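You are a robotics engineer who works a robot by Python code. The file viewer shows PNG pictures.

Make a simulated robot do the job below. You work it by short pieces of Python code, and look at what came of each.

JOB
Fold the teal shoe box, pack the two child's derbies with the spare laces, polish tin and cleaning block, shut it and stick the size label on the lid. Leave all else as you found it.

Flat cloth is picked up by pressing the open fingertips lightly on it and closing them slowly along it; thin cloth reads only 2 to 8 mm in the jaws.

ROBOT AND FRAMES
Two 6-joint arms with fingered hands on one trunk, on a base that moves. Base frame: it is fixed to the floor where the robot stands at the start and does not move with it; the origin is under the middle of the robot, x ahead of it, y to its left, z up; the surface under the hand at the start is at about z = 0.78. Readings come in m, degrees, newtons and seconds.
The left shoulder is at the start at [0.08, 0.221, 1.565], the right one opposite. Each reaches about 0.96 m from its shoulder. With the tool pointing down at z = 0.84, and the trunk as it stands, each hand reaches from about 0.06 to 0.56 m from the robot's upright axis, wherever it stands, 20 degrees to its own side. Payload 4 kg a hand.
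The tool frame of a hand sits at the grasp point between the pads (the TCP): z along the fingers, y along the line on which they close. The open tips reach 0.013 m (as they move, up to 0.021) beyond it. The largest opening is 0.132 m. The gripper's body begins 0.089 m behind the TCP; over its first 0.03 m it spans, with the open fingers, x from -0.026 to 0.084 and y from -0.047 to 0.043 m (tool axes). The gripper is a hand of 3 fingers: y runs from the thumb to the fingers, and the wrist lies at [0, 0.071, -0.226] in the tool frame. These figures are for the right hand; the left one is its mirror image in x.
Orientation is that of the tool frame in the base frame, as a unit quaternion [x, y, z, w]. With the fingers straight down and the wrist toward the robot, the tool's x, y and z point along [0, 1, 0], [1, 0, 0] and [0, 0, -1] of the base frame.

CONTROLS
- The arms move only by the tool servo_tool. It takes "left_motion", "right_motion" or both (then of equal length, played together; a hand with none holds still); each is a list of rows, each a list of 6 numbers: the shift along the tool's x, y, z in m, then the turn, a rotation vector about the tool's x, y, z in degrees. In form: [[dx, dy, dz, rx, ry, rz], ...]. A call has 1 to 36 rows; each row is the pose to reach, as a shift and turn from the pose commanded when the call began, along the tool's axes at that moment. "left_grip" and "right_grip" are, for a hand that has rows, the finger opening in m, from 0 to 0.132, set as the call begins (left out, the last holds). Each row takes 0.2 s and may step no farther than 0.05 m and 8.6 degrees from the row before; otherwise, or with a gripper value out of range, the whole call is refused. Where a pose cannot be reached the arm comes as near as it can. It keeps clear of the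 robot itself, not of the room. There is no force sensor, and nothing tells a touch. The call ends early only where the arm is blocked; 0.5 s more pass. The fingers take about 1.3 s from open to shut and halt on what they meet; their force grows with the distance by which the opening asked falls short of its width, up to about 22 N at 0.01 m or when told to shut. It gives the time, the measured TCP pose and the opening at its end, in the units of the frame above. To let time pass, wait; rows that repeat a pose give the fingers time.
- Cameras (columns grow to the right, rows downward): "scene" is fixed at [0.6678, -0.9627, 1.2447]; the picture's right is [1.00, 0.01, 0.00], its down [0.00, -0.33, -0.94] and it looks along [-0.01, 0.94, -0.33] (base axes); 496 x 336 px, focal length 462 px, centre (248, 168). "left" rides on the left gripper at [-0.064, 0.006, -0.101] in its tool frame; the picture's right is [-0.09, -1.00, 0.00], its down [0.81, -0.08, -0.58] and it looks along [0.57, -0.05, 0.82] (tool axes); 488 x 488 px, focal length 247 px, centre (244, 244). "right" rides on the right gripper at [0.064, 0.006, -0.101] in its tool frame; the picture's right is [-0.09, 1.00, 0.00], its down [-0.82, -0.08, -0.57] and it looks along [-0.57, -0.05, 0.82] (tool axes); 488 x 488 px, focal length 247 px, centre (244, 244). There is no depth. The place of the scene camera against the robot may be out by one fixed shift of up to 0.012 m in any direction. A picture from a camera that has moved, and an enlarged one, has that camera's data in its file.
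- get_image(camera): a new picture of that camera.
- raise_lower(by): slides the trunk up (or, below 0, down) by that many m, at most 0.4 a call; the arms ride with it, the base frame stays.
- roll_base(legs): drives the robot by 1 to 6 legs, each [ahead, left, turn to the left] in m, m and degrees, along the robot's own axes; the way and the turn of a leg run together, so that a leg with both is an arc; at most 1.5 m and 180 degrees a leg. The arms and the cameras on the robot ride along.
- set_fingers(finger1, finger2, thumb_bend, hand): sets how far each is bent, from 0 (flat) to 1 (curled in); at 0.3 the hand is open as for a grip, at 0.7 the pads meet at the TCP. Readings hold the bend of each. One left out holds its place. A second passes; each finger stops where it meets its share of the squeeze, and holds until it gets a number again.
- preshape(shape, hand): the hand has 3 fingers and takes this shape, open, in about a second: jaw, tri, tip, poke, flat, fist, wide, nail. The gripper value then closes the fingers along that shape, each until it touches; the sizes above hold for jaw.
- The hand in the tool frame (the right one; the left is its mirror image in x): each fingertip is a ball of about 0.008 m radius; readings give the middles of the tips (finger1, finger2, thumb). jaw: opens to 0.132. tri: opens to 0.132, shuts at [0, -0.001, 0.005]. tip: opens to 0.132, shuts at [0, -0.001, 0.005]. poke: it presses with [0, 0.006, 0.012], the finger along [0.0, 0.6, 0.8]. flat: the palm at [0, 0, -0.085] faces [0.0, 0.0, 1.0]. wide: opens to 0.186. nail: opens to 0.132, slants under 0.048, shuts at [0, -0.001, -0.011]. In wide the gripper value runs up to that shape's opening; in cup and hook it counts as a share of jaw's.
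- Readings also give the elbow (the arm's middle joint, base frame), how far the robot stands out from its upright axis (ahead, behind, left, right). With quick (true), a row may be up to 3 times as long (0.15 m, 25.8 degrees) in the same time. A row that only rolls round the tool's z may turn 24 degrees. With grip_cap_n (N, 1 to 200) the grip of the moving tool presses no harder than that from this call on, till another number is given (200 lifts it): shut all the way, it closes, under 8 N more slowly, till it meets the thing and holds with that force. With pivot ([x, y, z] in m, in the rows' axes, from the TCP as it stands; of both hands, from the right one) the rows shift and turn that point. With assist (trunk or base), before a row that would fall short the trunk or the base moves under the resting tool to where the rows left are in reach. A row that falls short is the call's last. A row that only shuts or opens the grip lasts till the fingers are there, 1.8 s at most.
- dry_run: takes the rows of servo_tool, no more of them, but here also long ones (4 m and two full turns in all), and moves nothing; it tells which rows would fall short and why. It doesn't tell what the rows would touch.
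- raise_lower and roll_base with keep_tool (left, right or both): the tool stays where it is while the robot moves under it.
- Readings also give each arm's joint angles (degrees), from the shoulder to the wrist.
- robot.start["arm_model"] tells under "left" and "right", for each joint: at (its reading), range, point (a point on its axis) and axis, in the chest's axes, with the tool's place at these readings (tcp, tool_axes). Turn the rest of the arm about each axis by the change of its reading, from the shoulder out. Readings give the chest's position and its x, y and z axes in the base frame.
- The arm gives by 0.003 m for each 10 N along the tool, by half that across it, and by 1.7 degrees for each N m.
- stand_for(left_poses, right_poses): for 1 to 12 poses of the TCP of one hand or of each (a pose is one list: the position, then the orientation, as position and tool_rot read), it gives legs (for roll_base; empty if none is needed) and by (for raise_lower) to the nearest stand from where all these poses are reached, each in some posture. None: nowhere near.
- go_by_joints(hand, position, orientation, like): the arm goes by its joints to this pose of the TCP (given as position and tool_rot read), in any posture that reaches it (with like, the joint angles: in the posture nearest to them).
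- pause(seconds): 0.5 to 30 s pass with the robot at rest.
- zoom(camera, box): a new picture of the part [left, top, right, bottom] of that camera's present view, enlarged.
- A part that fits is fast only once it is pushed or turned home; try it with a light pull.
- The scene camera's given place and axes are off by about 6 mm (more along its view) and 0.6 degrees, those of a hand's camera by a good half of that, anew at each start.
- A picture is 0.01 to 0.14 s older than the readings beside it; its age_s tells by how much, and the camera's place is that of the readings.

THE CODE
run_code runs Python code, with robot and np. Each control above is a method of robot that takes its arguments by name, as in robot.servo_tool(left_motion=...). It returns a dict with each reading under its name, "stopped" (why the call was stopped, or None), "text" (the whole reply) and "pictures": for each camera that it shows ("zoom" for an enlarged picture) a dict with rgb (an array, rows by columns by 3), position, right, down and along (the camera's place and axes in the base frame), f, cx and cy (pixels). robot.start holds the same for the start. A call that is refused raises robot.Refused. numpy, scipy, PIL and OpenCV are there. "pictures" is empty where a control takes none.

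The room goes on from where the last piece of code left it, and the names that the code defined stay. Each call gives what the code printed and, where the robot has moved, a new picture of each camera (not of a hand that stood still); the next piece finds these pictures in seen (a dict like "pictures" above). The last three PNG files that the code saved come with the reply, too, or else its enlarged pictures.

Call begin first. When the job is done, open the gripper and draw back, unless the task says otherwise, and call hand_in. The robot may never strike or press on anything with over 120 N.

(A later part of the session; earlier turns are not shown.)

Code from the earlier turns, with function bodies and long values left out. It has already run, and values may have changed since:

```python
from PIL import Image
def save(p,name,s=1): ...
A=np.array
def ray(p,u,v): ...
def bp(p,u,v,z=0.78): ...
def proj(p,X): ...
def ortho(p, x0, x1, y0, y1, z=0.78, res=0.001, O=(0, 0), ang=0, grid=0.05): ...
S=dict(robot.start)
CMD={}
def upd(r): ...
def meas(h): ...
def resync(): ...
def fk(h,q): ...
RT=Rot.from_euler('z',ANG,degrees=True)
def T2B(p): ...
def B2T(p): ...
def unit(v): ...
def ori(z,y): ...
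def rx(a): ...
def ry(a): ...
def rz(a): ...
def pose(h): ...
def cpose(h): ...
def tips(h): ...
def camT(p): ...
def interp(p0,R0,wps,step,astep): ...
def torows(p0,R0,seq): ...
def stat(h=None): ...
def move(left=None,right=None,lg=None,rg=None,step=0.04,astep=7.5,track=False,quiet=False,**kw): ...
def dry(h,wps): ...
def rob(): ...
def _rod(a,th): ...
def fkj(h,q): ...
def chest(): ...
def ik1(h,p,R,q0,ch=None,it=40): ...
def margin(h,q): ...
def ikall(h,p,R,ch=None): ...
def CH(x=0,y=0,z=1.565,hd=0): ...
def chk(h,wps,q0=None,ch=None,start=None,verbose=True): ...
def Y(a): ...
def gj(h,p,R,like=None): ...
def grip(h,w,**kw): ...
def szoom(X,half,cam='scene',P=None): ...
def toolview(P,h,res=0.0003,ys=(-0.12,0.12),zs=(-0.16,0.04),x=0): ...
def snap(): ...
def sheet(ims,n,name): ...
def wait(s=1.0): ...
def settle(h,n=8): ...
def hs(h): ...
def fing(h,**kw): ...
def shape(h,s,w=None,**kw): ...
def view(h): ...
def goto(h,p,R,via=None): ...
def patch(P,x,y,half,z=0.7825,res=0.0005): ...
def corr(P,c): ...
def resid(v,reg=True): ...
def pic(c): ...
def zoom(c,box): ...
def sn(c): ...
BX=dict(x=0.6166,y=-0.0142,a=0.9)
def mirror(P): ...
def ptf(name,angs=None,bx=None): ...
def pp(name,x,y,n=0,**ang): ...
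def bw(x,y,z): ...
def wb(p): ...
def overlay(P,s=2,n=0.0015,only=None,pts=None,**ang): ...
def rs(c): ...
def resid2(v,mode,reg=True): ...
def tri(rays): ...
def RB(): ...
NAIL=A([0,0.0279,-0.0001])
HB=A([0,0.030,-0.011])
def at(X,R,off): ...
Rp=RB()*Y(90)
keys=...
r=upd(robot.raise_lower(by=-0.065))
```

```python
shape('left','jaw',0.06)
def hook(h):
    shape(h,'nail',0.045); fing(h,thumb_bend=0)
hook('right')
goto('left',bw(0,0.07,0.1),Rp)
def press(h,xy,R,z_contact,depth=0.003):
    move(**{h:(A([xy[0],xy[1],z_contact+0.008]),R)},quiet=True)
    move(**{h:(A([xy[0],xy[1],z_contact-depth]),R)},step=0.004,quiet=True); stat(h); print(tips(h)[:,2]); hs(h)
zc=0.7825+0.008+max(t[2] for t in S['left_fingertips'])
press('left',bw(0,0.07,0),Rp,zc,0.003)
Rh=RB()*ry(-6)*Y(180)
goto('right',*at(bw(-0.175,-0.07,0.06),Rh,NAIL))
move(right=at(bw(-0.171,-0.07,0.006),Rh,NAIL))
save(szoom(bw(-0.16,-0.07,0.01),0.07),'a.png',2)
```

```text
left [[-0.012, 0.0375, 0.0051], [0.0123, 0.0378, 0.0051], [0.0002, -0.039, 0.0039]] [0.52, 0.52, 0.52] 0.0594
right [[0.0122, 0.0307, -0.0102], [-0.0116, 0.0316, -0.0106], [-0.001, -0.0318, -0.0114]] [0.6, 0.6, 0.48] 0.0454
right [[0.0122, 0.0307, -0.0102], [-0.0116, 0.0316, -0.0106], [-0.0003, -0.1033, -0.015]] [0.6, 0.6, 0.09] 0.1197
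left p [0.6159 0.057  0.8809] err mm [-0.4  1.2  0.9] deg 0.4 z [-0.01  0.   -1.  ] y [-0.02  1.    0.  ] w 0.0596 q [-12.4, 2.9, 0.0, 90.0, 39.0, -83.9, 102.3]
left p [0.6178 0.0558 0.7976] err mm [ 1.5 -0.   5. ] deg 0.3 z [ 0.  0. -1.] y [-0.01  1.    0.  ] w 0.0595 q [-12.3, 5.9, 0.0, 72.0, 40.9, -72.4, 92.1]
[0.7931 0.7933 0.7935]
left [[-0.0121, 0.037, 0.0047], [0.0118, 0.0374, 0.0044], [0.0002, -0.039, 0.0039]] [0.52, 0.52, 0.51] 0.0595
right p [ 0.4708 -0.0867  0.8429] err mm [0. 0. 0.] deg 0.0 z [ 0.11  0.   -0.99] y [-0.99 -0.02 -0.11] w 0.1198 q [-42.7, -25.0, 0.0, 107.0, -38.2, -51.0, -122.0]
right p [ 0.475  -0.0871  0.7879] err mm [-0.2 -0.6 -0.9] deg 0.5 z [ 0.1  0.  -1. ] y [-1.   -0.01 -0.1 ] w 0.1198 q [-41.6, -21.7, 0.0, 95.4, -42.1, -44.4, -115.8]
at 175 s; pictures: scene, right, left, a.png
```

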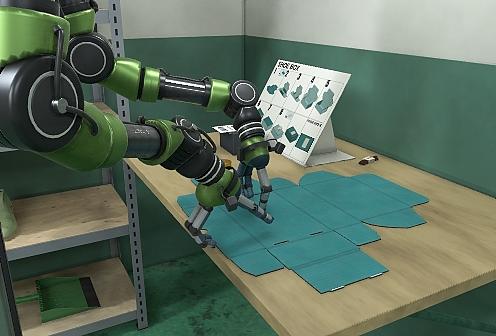

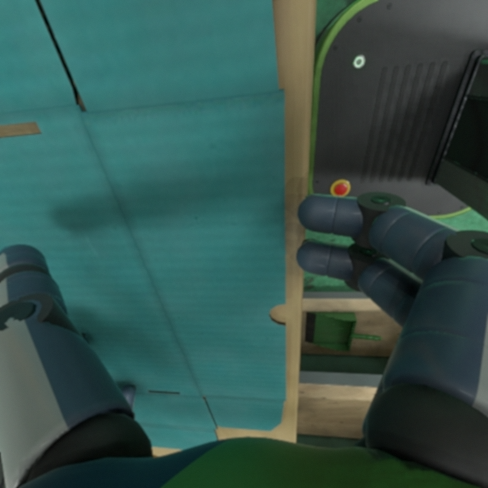

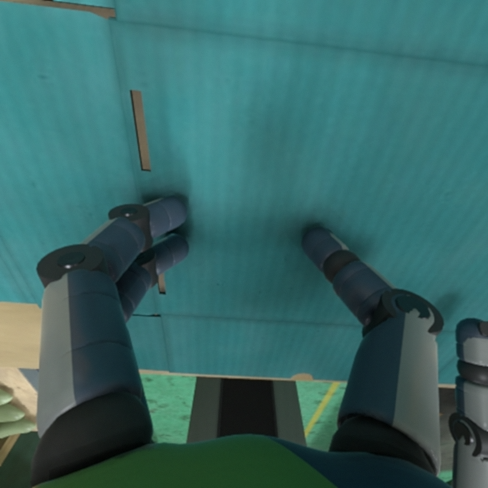

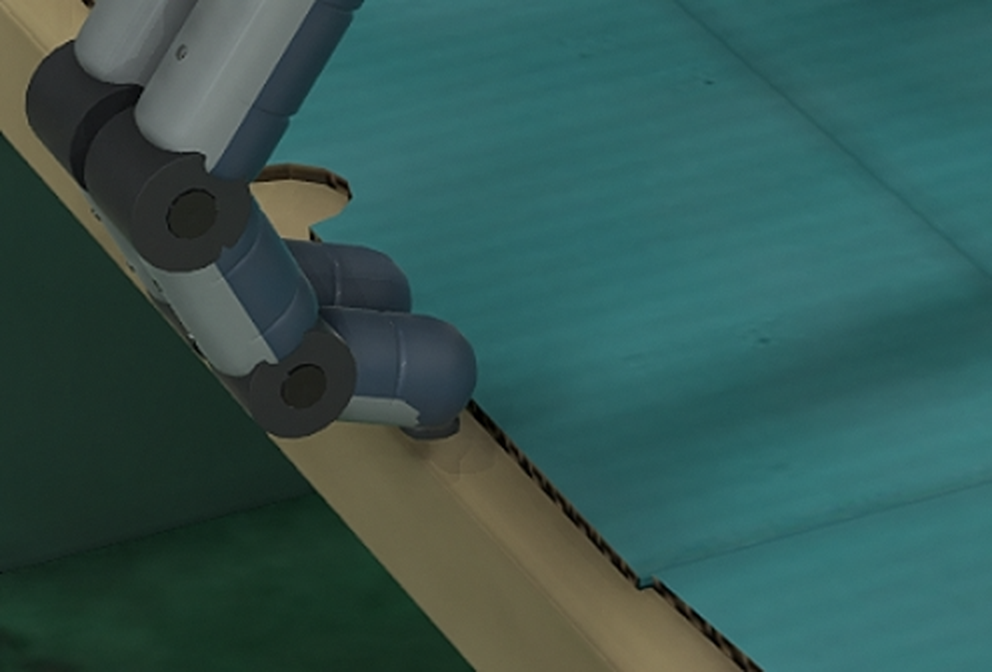

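```python
def err(h): return (pose(h)[0]-cpose(h)[0])*1000
def nailpos(h): p,R=pose(h); return wb(p+R.apply(NAIL))
for z in(0.002,0.0,-0.0015):
    move(right=at(bw(-0.169,-0.07,z),Rh,NAIL),track=True,quiet=True); print(z,nailpos('right'),err('right').round(1),S['right_fingertips'][:2])
ims=[]
def ss(X,half): return Image.fromarray(szoom(X,half)['rgb'])
ims.append(ss(bw(-0.16,-0.08,0.005),0.05))
for x in(-0.165,-0.162,-0.159):
    move(right=at(bw(x,-0.07,-0.0015),Rh,NAIL),track=True,quiet=True); print(x,nailpos('right'),err('right').round(1),S['right_fingertips'][:2])
    ims.append(ss(bw(-0.16,-0.08,0.005),0.05))
sheet(ims,2,'a.png')
```

```text
0.002 [-0.1693 -0.0687  0.001 ] [-0.3  1.1 -1.1] [[0.0122, 0.0307, -0.0102], [-0.0116, 0.0316, -0.0106]]
0.0 [-0.1692 -0.0704  0.0007] [-0.2 -0.6  0.6] [[0.0122, 0.0307, -0.0102], [-0.0116, 0.0316, -0.0106]]
-0.0015 [-0.1678 -0.0699 -0.0013] [ 1.2 -0.1  0.1] [[0.0122, 0.0307, -0.0102], [-0.0116, 0.0316, -0.0106]]
-0.165 [-0.1649 -0.0703 -0.0022] [ 0.1 -0.5 -0.8] [[0.0122, 0.0307, -0.0102], [-0.0116, 0.0316, -0.0106]]
-0.162 [-0.1617 -0.0692 -0.0011] [0.3 0.6 0.3] [[0.012, 0.0318, -0.0113], [-0.0116, 0.0321, -0.0113]]
-0.159 [-0.1612 -0.0693 -0.0009] [-2.2  0.5  0.5] [[0.0119, 0.0335, -0.0097], [-0.012, 0.0323, -0.0105]]
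at 179 s; pictures: scene, right, a.png
```

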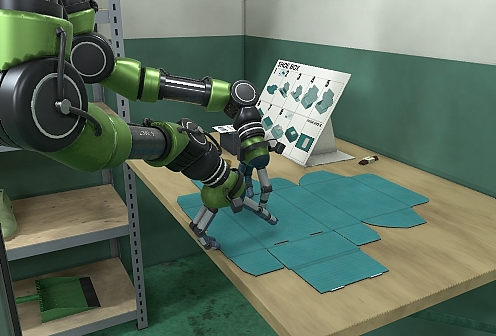

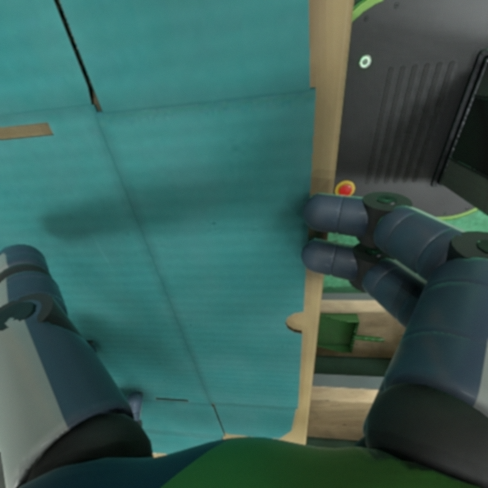

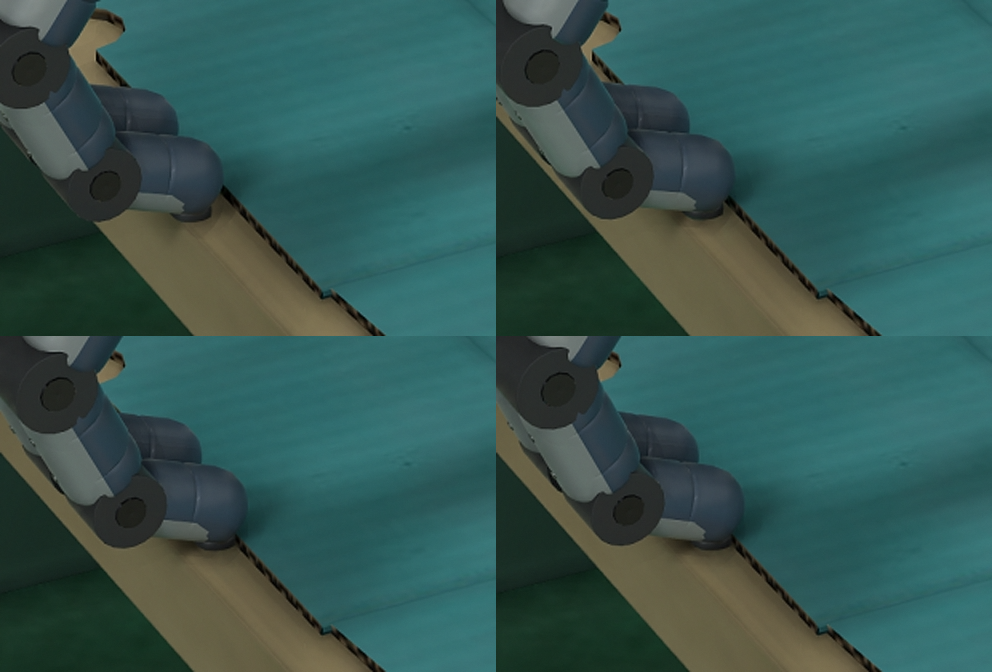

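```python
ims=[]
ims.append(ss(bw(-0.165,-0.08,0.005),0.025))
for x in(-0.156,-0.153):
    move(right=at(bw(x,-0.07,-0.001),Rh,NAIL),track=True,quiet=True); print(x,nailpos('right'),err('right').round(1),S['right_fingertips'][:2],err('left').round(1))
    ims.append(ss(bw(-0.165,-0.08,0.005),0.025))
ims.append(Image.fromarray(zoom('right',[270,180,370,280])['rgb']))
sheet(ims,2,'a.png')
```

```text
-0.156 [-0.1569 -0.0703 -0.0008] [-0.9 -0.5 -0.1] [[0.0114, 0.0337, -0.0097], [-0.0121, 0.0339, -0.0103]] [-0.3  0.4 -1.5]
-0.153 [-0.1552 -0.0709 -0.0002] [-2.2 -1.1  0.5] [[0.0114, 0.0337, -0.0097], [-0.0121, 0.0339, -0.0103]] [ 0.1  0.8 -1.7]
at 181 s; pictures: scene, right, a.png
```

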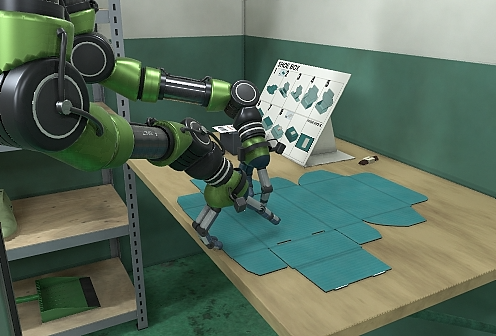

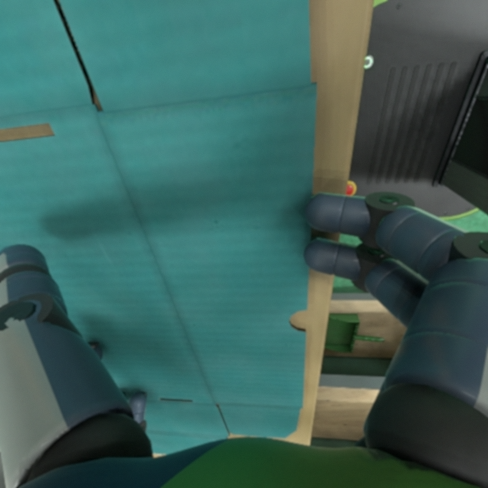

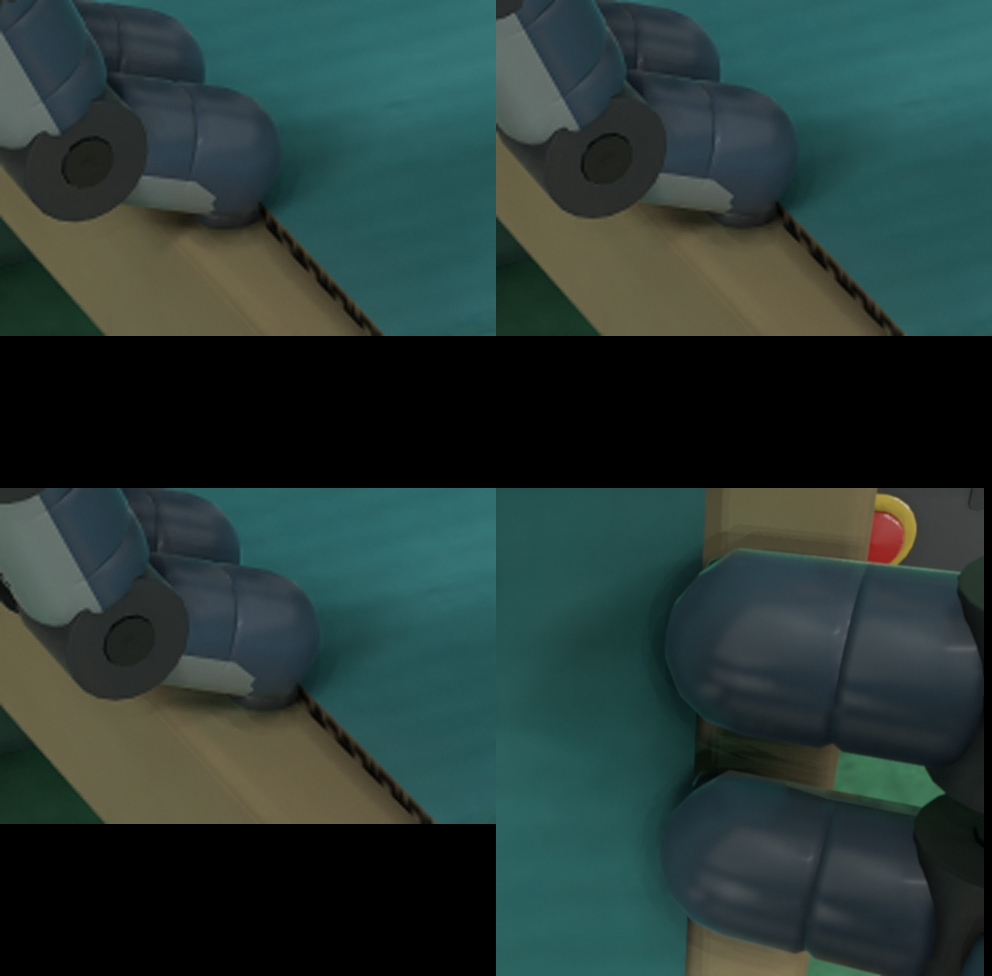

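```python
stat(); hs('left'); print(tips('left'), S['chest position'])
overlay(pic('left')).save('a.png')
ims=[]
for x,z in((-0.153,0.003),(-0.1525,0.008),(-0.151,0.015)):
    move(right=at(bw(x,-0.07,z),Rh,NAIL),track=True,quiet=True,step=0.003); print(x,nailpos('right'),err('right').round(1),S['right_fingertips'][:2],err('left').round(1))
    ims.append(ss(bw(-0.155,-0.08,0.01),0.04))
sheet(ims,2,'b.png')
```

```text
left p [0.618  0.0568 0.7963] err mm [ 0.1  0.8 -1.7] deg 0.3 z [ 0.01  0.01 -1.  ] y [-0.01  1.    0.01] w 0.0595 q [-12.5, 5.9, 0.0, 72.1, 40.4, -72.2, 92.2]
right p [ 0.4911 -0.0872  0.7823] err mm [-2.2 -1.1  0.5] deg 0.7 z [ 0.09  0.   -1.  ] y [-1.   -0.01 -0.09] w 0.1229 q [-38.7, -19.6, 0.0, 93.0, -40.6, -42.4, -118.9]
left [[-0.0123, 0.0394, 0.0051], [0.0125, 0.0377, 0.0057], [-0.0004, -0.0391, 0.0042]] [0.51, 0.53, 0.52] 0.0595
[[0.6299 0.0964 0.7917]
 [0.6051 0.0944 0.7909]
 [0.6189 0.0177 0.7917]] [0.2752, -0.2184, 1.5009]
-0.153 [-0.1555 -0.0717  0.0016] [-2.5 -1.8 -1.7] [[0.0114, 0.0337, -0.0097], [-0.0121, 0.0339, -0.0103]] [ 0.1  0.8 -1.6]
-0.1525 [-0.1535 -0.0704  0.0053] [-0.9 -0.5 -3. ] [[0.0114, 0.0337, -0.0097], [-0.0117, 0.0356, -0.01]] [ 0.1  0.7 -1.4]
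-0.151 [-0.1516 -0.0699  0.015 ] [-0.6 -0.2 -0.2] [[0.0115, 0.0306, -0.0104], [-0.0121, 0.0306, -0.0112]] [ 0.2  0.7 -1.6]
at 183 s; pictures: scene, right, a.png, b.png
```

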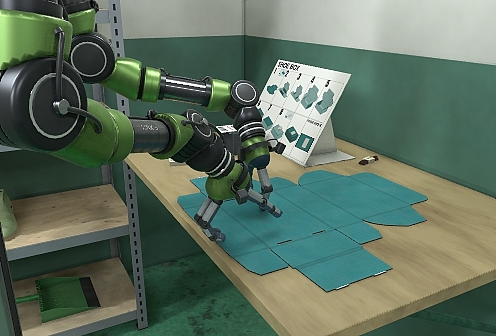

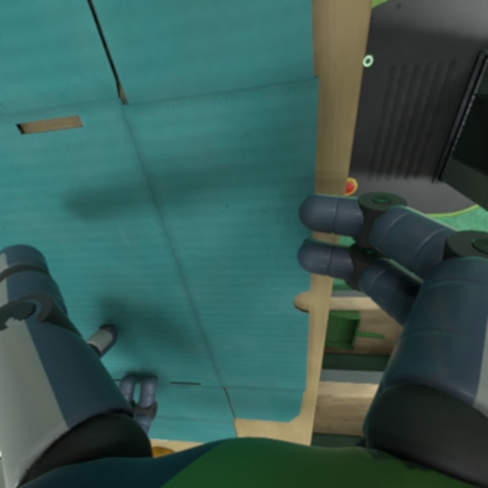

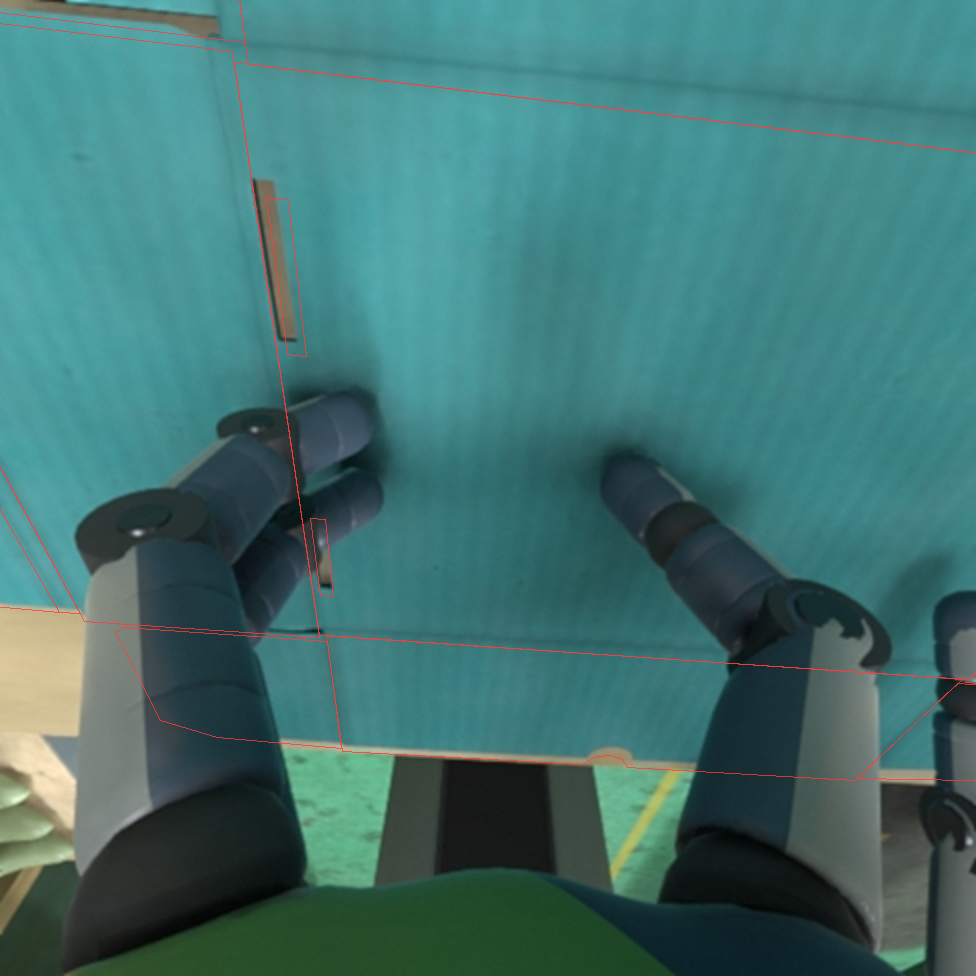

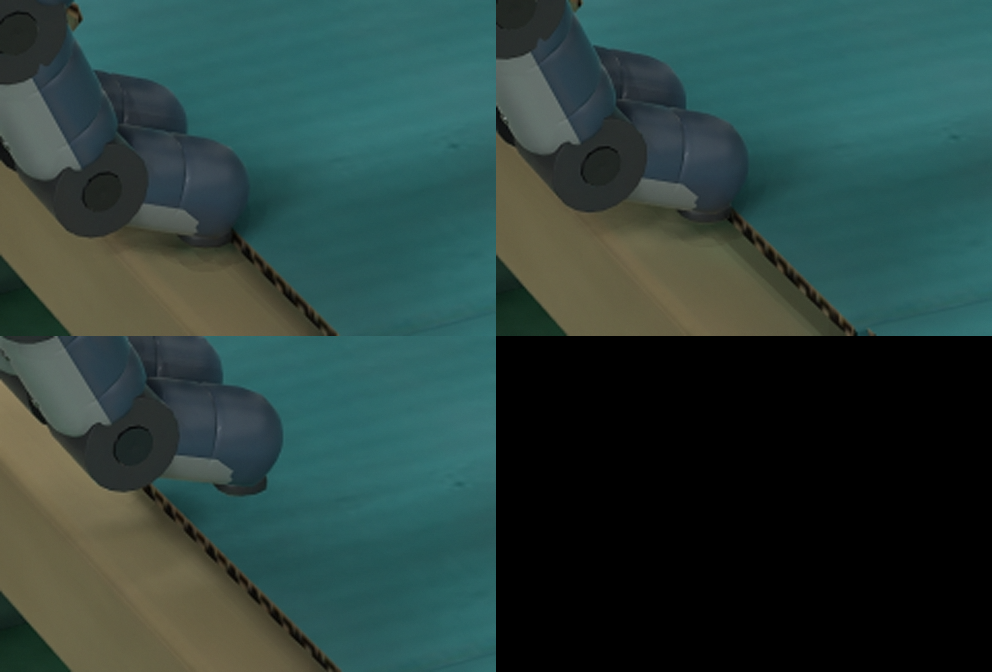

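```python
def gj(h,p,R,like=None):
    a=dict(hand=h,position=list(map(float,T2B(p))),orientation=list(map(float,(RT*R).as_quat())))
    if like is not None: a['like']=list(map(float,like))
    r=upd(robot.go_by_joints(**a)); CMD[h]=(T2B(p),RT*R)
    if r['stopped']: print('STOPPED',r['stopped']); CMD[h]=meas(h)
    stat(h)
def rel(h,d,**kw):
    p,R=pose(h); return move(**{h:(p+A(d,float),R)},**kw)
move(right=at(bw(-0.25,-0.12,0.05),Rh,NAIL))
move(left=(bw(0,0.06,0.06),Rp))
shape('left','jaw',0.12)
move(left=(bw(0.0,0.0,0.04),Rp))
zc=0.7825+0.008+0.005
press('left',bw(0,0,0),Rp,zc,0.003)
p0=cpose('left')[0]
move(left=(p0+A([-0.055,-0.03,0]),Rp),track=True,step=0.008); hs('left')
move(left=(p0+A([-0.055,-0.03,0.12]),Rp),track=True)
overlay(pic('left')).save('a.png')
```

```text
right p [ 0.3992 -0.1381  0.8328] err mm [ 2.2 -0.4 -0. ] deg 0.2 z [ 0.11  0.   -0.99] y [-0.99 -0.02 -0.11] w 0.1201 q [-47.7, -37.3, 0.0, 111.6, -44.6, -48.5, -110.5]
left p [0.6142 0.0468 0.8353] err mm [-2.2  1.  -4.7] deg 0.4 z [-0.01 -0.   -1.  ] y [-0.01  1.   -0.  ] w 0.0604 q [-13.5, 4.2, 0.0, 80.6, 40.0, -77.1, 97.8]
left [[-0.012, 0.0682, 0.0054], [0.0122, 0.0667, 0.0059], [0.0, -0.0684, 0.0042]] [0.34, 0.34, 0.34] 0.1204
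left p [ 0.6175 -0.015   0.8207] err mm [ 0.1 -0.8  0.7] deg 0.3 z [ 0.  0. -1.] y [-0.01  1.    0.  ] w 0.1204 q [-21.7, 7.9, 0.0, 73.7, 39.3, -69.1, 101.9]
left p [ 0.6172 -0.0145  0.7961] err mm [-0.2 -0.3  3.6] deg 0.5 z [-0.    0.01 -1.  ] y [-0.01  1.    0.01] w 0.1204 q [-21.8, 9.5, 0.0, 67.1, 40.3, -65.4, 98.9]
[0.7913 0.7913 0.7913]
left [[-0.012, 0.0682, 0.0054], [0.0125, 0.068, 0.0054], [0.0, -0.0684, 0.0042]] [0.33, 0.34, 0.34] 0.1204
left p [ 0.5639 -0.0448  0.7955] err mm [ 1.5 -0.6  3. ] deg 0.6 z [ 0.    0.01 -1.  ] y [-0.01  1.    0.01] w 0.1213 q [-28.9, 3.4, 0.0, 74.9, 38.8, -62.1, 105.7]
left [[-0.012, 0.0682, 0.0054], [0.0125, 0.068, 0.0054], [0.0003, -0.0703, 0.004]] [0.34, 0.34, 0.33] 0.1213
left p [ 0.5626 -0.0435  0.9132] err mm [0.2 0.7 0.7] deg 0.3 z [ 0.  0. -1.] y [-0.01  1.    0.  ] w 0.1199 q [-28.9, 0.7, 0.0, 97.9, 34.5, -78.6, 118.7]
at 195 s; pictures: scene, right, left, a.png
```

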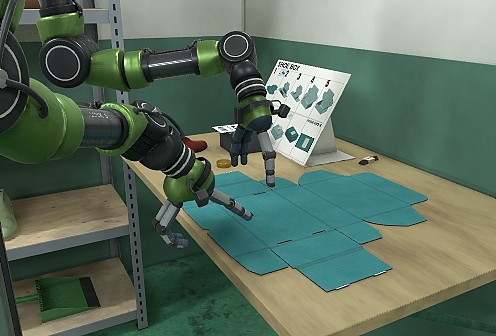

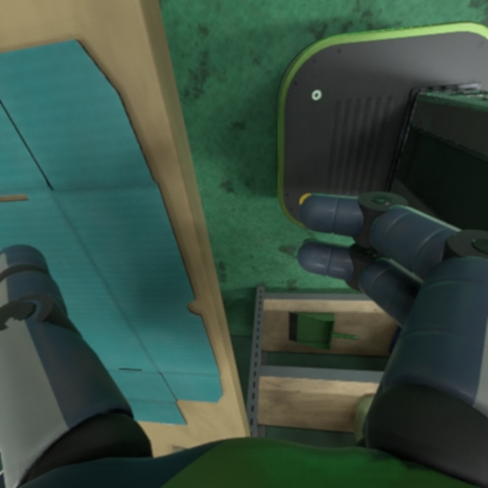

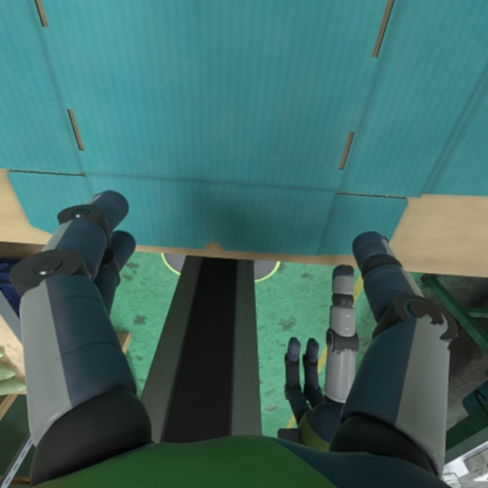

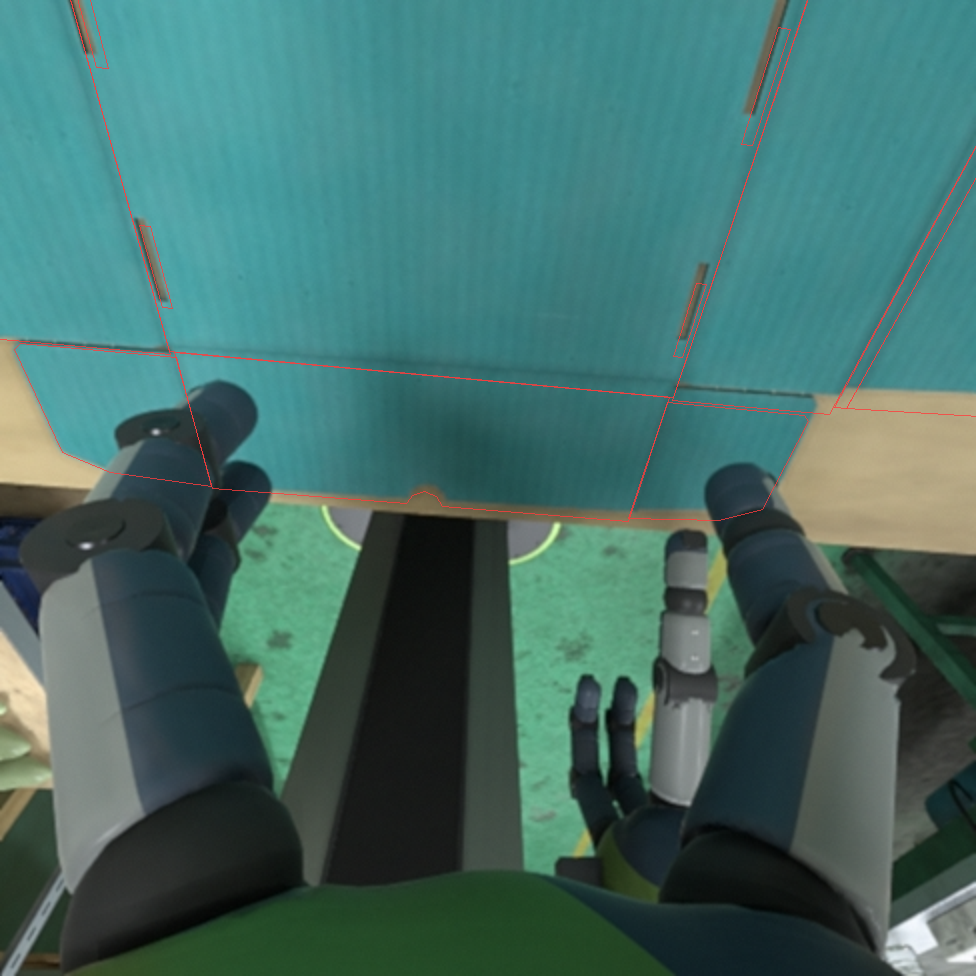

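```python
BX.update(x=0.6228,y=-0.0125,a=2.0)
Rp=RB()*Y(90)
shape('left','wide',0.17)
move(left=(bw(0.0,0.0,0.03),Rp))
zc=0.7825+0.008+max(t[2] for t in S['left_fingertips'])
press('left',bw(0,0,0),Rp,zc,0.003)
p0=cpose('left')[0]
Rq=Y(90)
move(left=(p0+A([-0.06,-0.02,0]),Rq),track=True,step=0.008); hs('left')
move(left=(p0+A([-0.06,-0.02,0.12]),Rq),track=True)
BX.update(x=0.5628,y=-0.0325,a=0)
overlay(pic('left')).save('a.png')
```

```text
left [[-0.0125, 0.0934, -0.0069], [0.0115, 0.0903, -0.0076], [-0.0006, -0.0941, -0.0083]] [0.12, 0.14, 0.31] 0.1702
left p [ 0.6235 -0.015   0.8095] err mm [ 0.7 -2.5 -0.5] deg 0.2 z [ 0. -0. -1.] y [-0.03  1.   -0.  ] w 0.1702 q [-21.4, 9.1, 0.0, 70.3, 40.0, -66.8, 101.2]
left p [ 0.6215 -0.0128  0.7825] err mm [-1.3 -0.3  1.9] deg 0.0 z [ 0.  0. -1.] y [-0.03  1.    0.  ] w 0.1703 q [-21.2, 10.5, 0.0, 63.6, 41.4, -63.0, 97.3]
[0.79   0.7886 0.7917]
left [[-0.0118, 0.0939, -0.0075], [0.0125, 0.0923, -0.0061], [0.0001, -0.0946, -0.0092]] [0.11, 0.13, 0.31] 0.1703
left p [ 0.5645 -0.0339  0.7848] err mm [ 1.7 -1.4  4.2] deg 0.2 z [ 0.  0. -1.] y [-0.  1.  0.] w 0.1669 q [-27.2, 3.1, 0.0, 73.1, 40.2, -61.8, 102.2]
left [[-0.0127, 0.0911, -0.006], [0.0122, 0.0908, -0.0063], [-0.0003, -0.0908, -0.0076]] [0.14, 0.14, 0.32] 0.1669
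left p [ 0.5623 -0.0329  0.9023] err mm [-0.5 -0.4  1.7] deg 0.2 z [-0.  0. -1.] y [-0.  1.  0.] w 0.1687 q [-27.2, -0.4, 0.0, 97.2, 35.5, -78.3, 115.8]
at 206 s; pictures: scene, left, a.png
```

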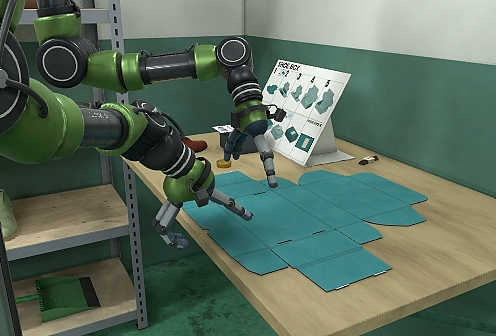

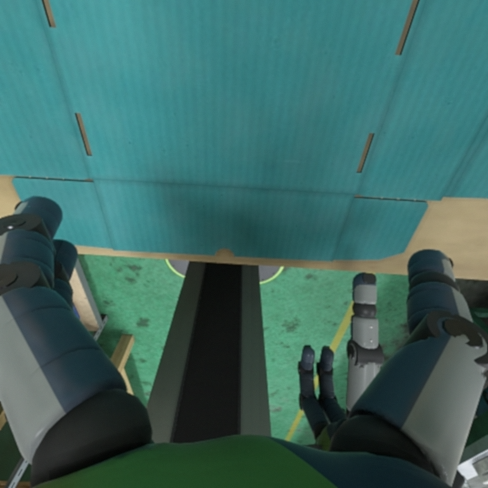

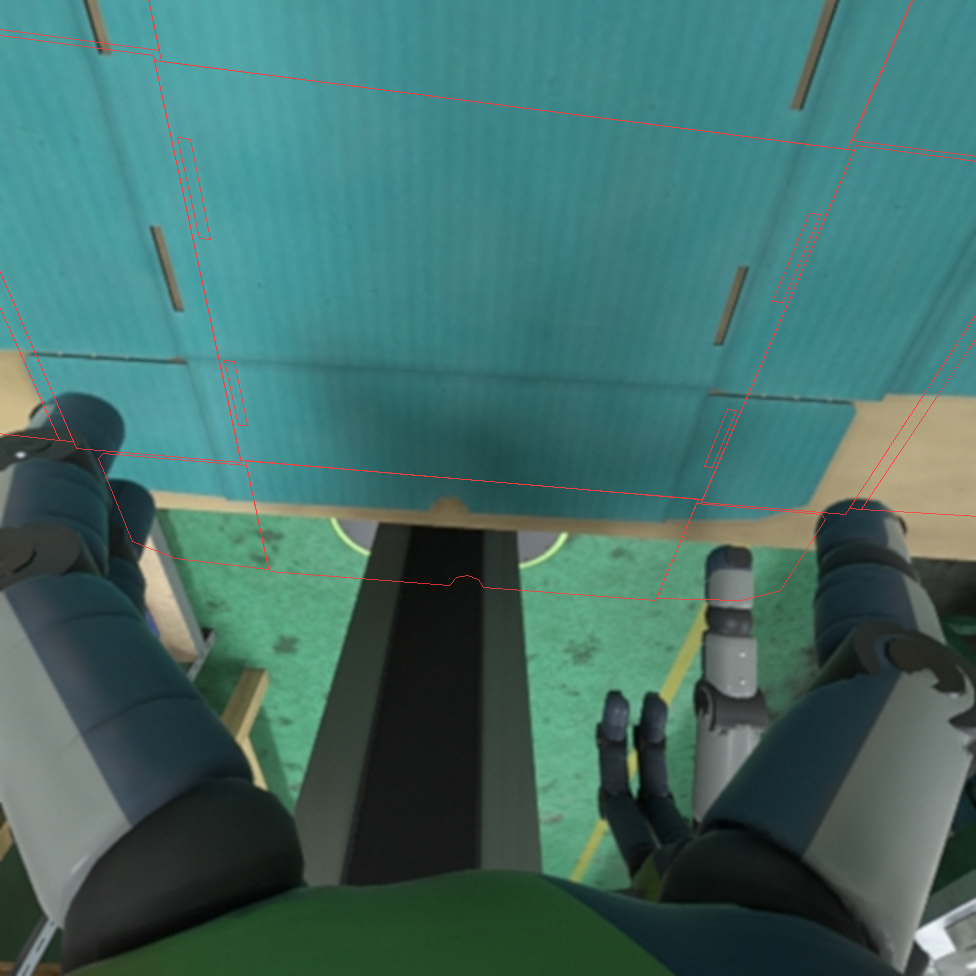

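```python
BX.update(x=0.6228,y=-0.0125,a=2.0)
overlay(pic('left')).save('a.png')
shape('left','jaw'); shape('left','flat'); shape('right','jaw'); shape('right','flat')
FB=A([0,0.0243,0.016])
Rl_=ry(-5)*Y(165); Rr_=ry(-5)*Y(-165)
for h,s,R_ in(('left',1,Rl_),('right',-1,Rr_)):
    print(h,np.round(ikall(h,*at(bw(0.11,s*0.25,0.008),R_,FB))).tolist(),np.round(ikall(h,*at(bw(0.02,s*0.25,0.008),R_,FB))).tolist())
```

```text
left [[-0.0122, 0.0736, 0.0048], [0.0118, 0.0733, 0.0055], [-0.0002, -0.0751, 0.0037]] [0.3, 0.3, 0.31] 0.1306
left [[-0.0121, 0.0227, 0.016], [0.0119, 0.0246, 0.0164], [-0.0004, 0.0228, 0.0015]] [0.56, 0.56, 0.0] 0.0001
right [[0.0122, 0.0733, 0.0055], [-0.0126, 0.0746, 0.005], [0.0, -0.0759, 0.0036]] [0.3, 0.3, 0.3] 0.1311
right [[0.0121, 0.025, 0.016], [-0.0117, 0.0252, 0.0159], [0.0003, 0.0232, 0.0014]] [0.55, 0.55, 0.0] 0.0
left [[6.0, 12.0, 0.0, 64.0, -156.0, 35.0, -35.0], [6.0, 12.0, 0.0, 64.0, 24.0, -35.0, 145.0]] [[6.0, -3.0, 0.0, 82.0, -157.0, 39.0, -35.0], [6.0, -3.0, 0.0, 82.0, 23.0, -39.0, 145.0]]
right [[5.0, 15.0, 0.0, 60.0, -157.0, 34.0, -35.0], [5.0, 15.0, 0.0, 60.0, 23.0, -34.0, 145.0]] [[7.0, 0.0, 0.0, 79.0, -157.0, 39.0, -35.0], [7.0, 0.0, 0.0, 79.0, 23.0, -39.0, 145.0]]
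at 213 s; pictures: scene, right, left, a.png
```

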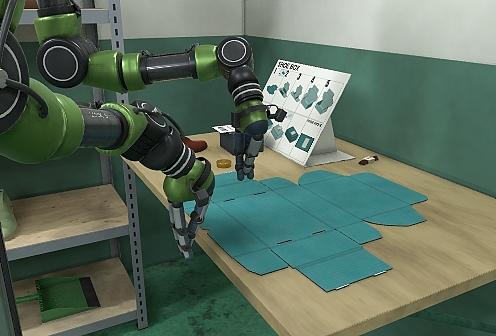

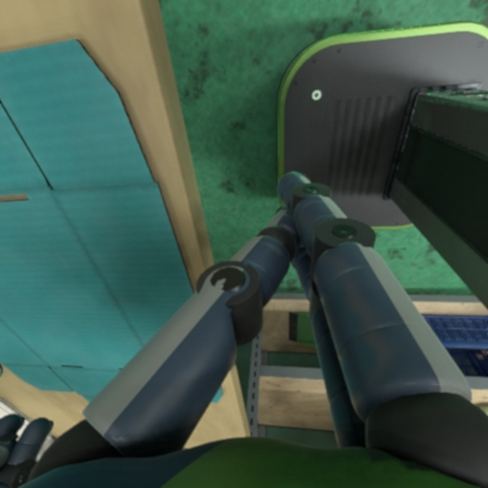

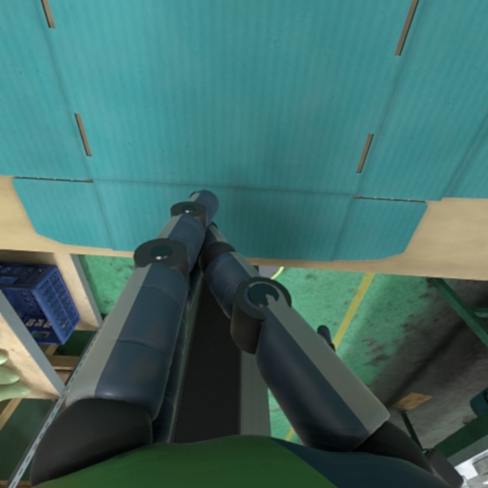

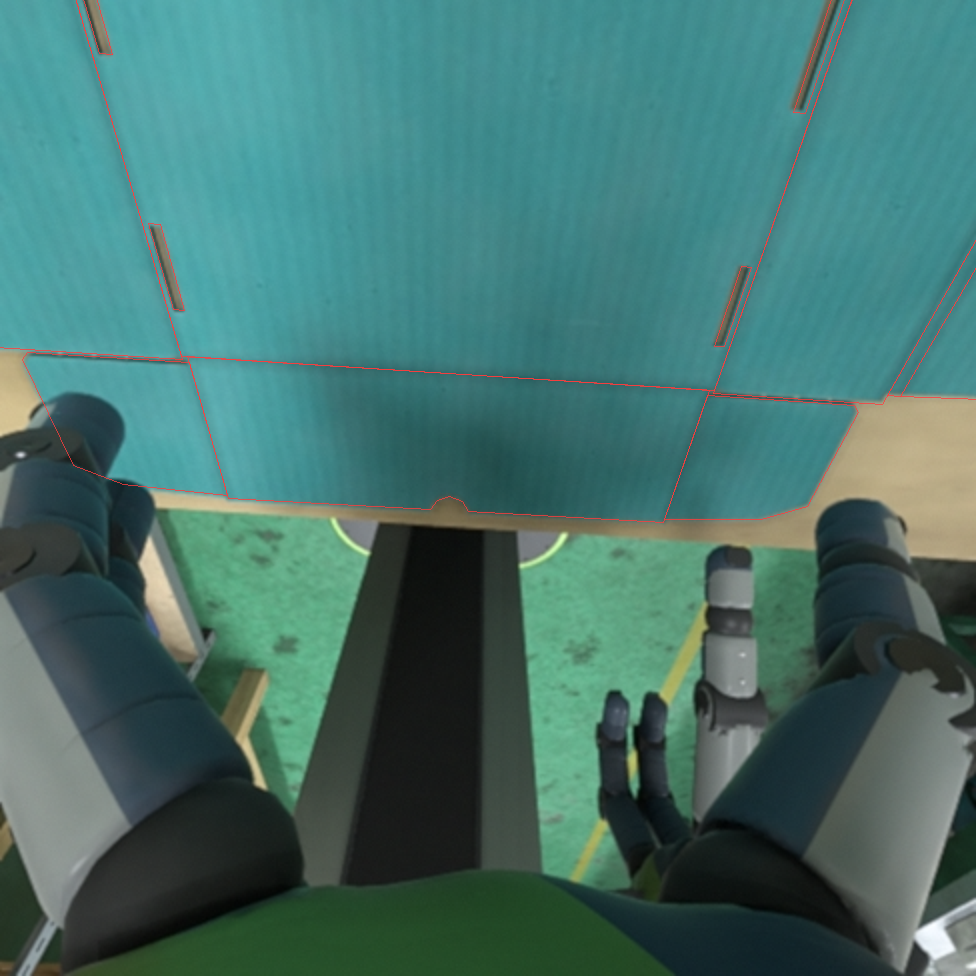

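```python
rel('right',[0.05,-0.08,0.13])
goto('right',*at(bw(0.11,-0.25,0.14),Rr_,FB))
goto('left',*at(bw(0.11,0.25,0.12),Rl_,FB))
move(left=at(bw(0.105,0.25,0.02),Rl_,FB),right=at(bw(0.105,-0.25,0.02),Rr_,FB))
move(left=at(bw(0.105,0.25,0.007),Rl_,FB),right=at(bw(0.105,-0.25,0.007),Rr_,FB),step=0.005)
print(tips('left'),tips('right'))
```

```text
right p [ 0.4487 -0.2147  0.9628] err mm [-0.7  3.3  0.3] deg 0.3 z [ 0.1   0.   -0.99] y [-0.99 -0.02 -0.1 ] w 0.0 q [-6.0, -40.1, 0.0, 135.0, -4.8, -49.1, -173.5]
right p [ 0.7638 -0.2521  0.9381] err mm [0.4 0.1 0.1] deg 0.3 z [ 0.08 -0.   -1.  ] y [-0.96 -0.26 -0.08] w 0.0 q [5.1, 11.2, 0.0, 88.1, 15.6, -57.1, 155.8]
left p [0.7472 0.237  0.9182] err mm [1.2 2.1 0.2] deg 0.3 z [ 0.09 -0.01 -1.  ] y [-0.96  0.26 -0.09] w 0.0001 q [5.9, 8.4, 0.0, 88.2, 17.1, -54.6, 154.2]
left p [0.7408 0.2351 0.8164] err mm [-0.2  0.4 -1.6] deg 0.1 z [ 0.09  0.   -1.  ] y [-0.96  0.26 -0.08] w 0.0001 q [5.4, 9.6, 0.0, 69.7, 21.9, -38.0, 146.7]
right p [ 0.7617 -0.2531  0.8172] err mm [ 3.2 -0.7 -0.8] deg 0.4 z [ 0.08  0.   -1.  ] y [-0.96 -0.25 -0.08] w 0.0 q [5.3, 13.4, 0.0, 64.9, 22.3, -37.1, 146.8]
left p [0.7404 0.2338 0.8071] err mm [-0.6 -1.   2.1] deg 0.1 z [ 0.09  0.   -1.  ] y [-0.96  0.26 -0.08] w 0.0001 q [5.3, 10.5, 0.0, 66.7, 22.8, -36.3, 145.7]
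right p [ 0.7567 -0.2508  0.8059] err mm [-1.7  1.6  0.9] deg 0.3 z [ 0.09  0.   -1.  ] y [-0.96 -0.26 -0.08] w 0.0 q [5.2, 13.4, 0.0, 62.8, 23.5, -35.4, 144.8]
[[0.723  0.2513 0.7896]
 [0.715  0.2287 0.7885]
 [0.7178 0.2395 0.8046]] [[ 0.7373 -0.269   0.7881]
 [ 0.7308 -0.2461  0.7877]
 [ 0.7346 -0.2572  0.8026]]
at 227 s; pictures: scene, right, left
```

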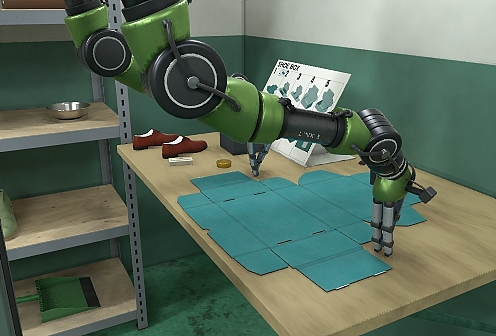

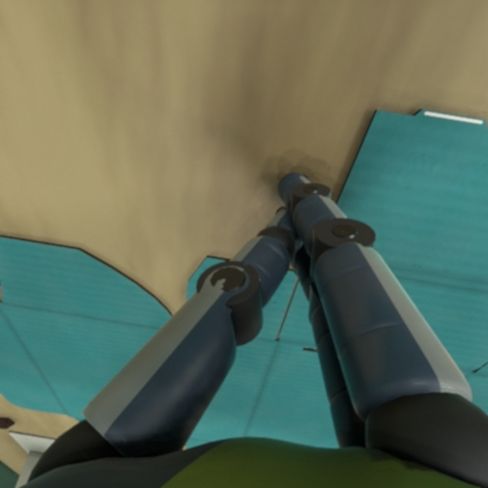

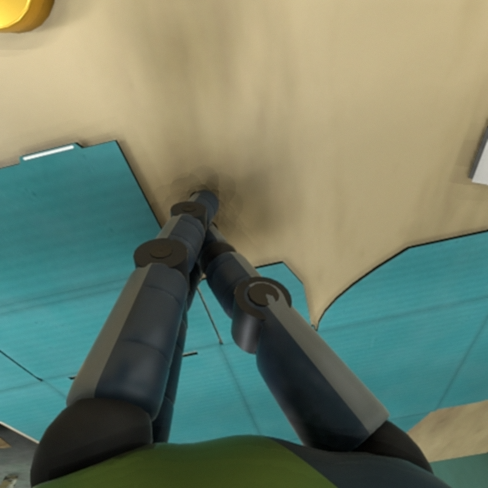

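```python
move(left=at([0.655,0.241,0.787],Rl_,FB),right=at([0.655,-0.253,0.787],Rr_,FB),step=0.008,track=True)
move(left=[at([0.665,0.241,0.80],Rl_,FB),at([0.665,0.241,0.92],Rl_,FB)],right=[at([0.665,-0.253,0.80],Rr_,FB),at([0.665,-0.253,0.92],Rr_,FB)],track=True)
BX.update(x=0.565,y=-0.0125,a=0)
overlay(pic('left')).save('a.png')
overlay(zoom('scene',[145,140,445,336])).save('b.png')
```

```text
left p [0.6764 0.2335 0.8056] err mm [-0.6 -1.2  0.6] deg 0.1 z [ 0.09  0.   -1.  ] y [-0.96  0.26 -0.08] w 0.0001 q [6.2, -0.1, 0.0, 79.6, 22.5, -38.4, 145.8]
right p [ 0.6762 -0.2445  0.8061] err mm [-0.8  2.2  1.1] deg 0.3 z [ 0.09  0.   -1.  ] y [-0.96 -0.26 -0.09] w 0.0 q [5.5, -0.2, 0.0, 79.8, 22.2, -38.5, 146.5]
left p [0.6859 0.2344 0.9374] err mm [-1.1 -0.4 -0.6] deg 0.3 z [ 0.09  0.   -1.  ] y [-0.96  0.26 -0.09] w 0.0001 q [6.2, -0.8, 0.0, 102.6, 16.1, -59.6, 155.4]
right p [ 0.6844 -0.2486  0.9371] err mm [-2.6 -1.9 -0.9] deg 0.4 z [ 0.08  0.   -1.  ] y [-0.96 -0.26 -0.08] w 0.0 q [5.8, -1.0, 0.0, 102.7, 16.0, -59.5, 155.6]
at 232 s; pictures: scene, right, left, a.png, b.png
```

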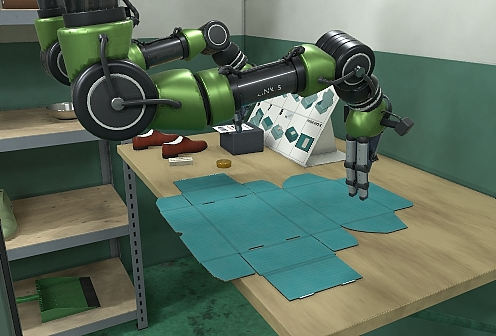

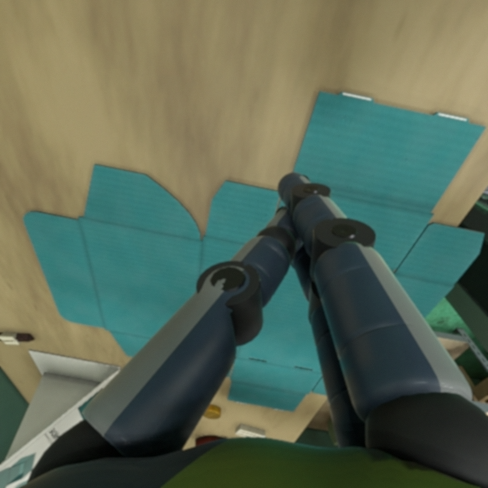

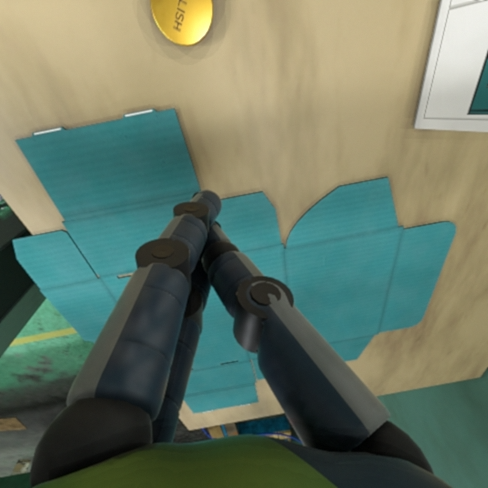

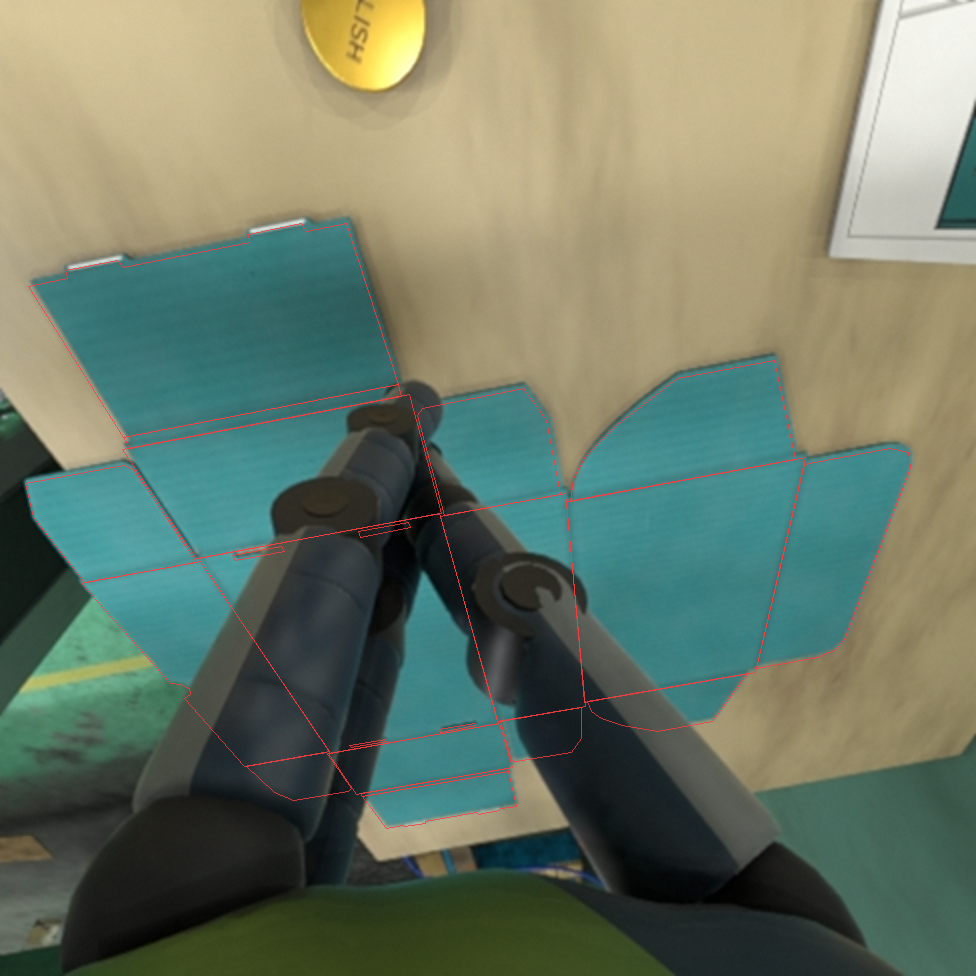

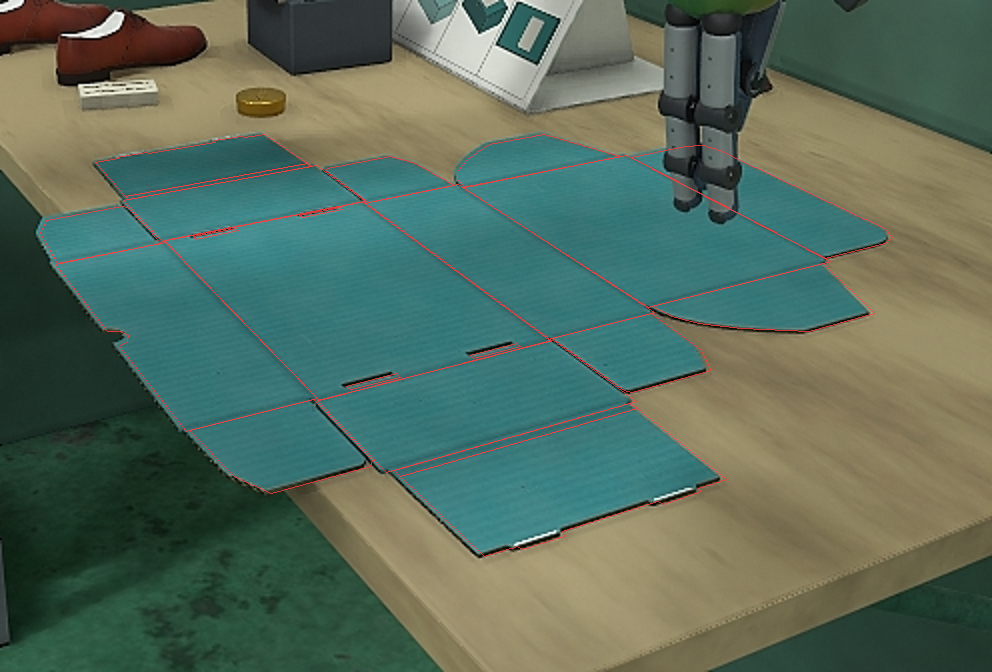

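```python
BX.update(x=0.565,y=-0.0105,a=0)
Rp=Y(100)
goto('left',*at(bw(0.115,0.02,0.1),Rp,FB))
shape('right','jaw'); hook('right')
Rh=ry(-16)*Y(175)
def arc(hx,r,th,y,n=0.0,sgn=-1):
    # point at radius r, angle th from flat, offset n along the panel's inner normal; hinge along y at box x=hx
    t=np.radians(th); return bw(hx+sgn*(r*np.cos(t)-n*np.sin(t)),y,0.0015+r*np.sin(t)+n*np.cos(t))
w=[at(bw(-0.2,-0.07,0.1),Rh,HB),at(bw(-0.2,-0.07,-0.014),Rh,HB),at(bw(-0.152,-0.07,-0.014),Rh,HB)]
s=ikall('right',*w[0]); print(np.round(s))
for q in s: chk('right',w[1:]+[at(arc(0.0815,0.233,t,-0.07,-0.01),Rh,HB) for t in(10,20,30,40,50,60)],q0=q,start=w[0])
```

```text
left p [ 0.6828 -0.0155  0.8953] err mm [-1.4 -1.1 -0.7] deg 0.3 z [-0. -0. -1.] y [-0.18  0.98 -0.  ] w 0.0001 q [-19.4, 14.3, 0.0, 78.0, 35.8, -73.4, 115.0]
right [[0.0127, 0.0742, 0.0049], [-0.0127, 0.0734, 0.0049], [0.0003, -0.076, 0.0041]] [0.3, 0.3, 0.25] 0.1321
right [[0.0125, 0.0303, -0.0114], [-0.0114, 0.0304, -0.0107], [0.0004, -0.0315, -0.0116]] [0.6, 0.6, 0.48] 0.0448
right [[0.0125, 0.0303, -0.0114], [-0.0114, 0.0304, -0.0107], [-0.0004, -0.1036, -0.0149]] [0.6, 0.6, 0.03] 0.1201
[[-74. -33.   0. 114. -57. -75. -88.]
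 [-74. -33.   0. 114. 123.  75.  92.]]
right ok margin 25 [ -38.  -19.    0.  122.  -39.  -61. -131.]
right ok margin 23 [-38. -19.   0. 122. 141.  61.  49.]
at 244 s; pictures: scene, right, left
```

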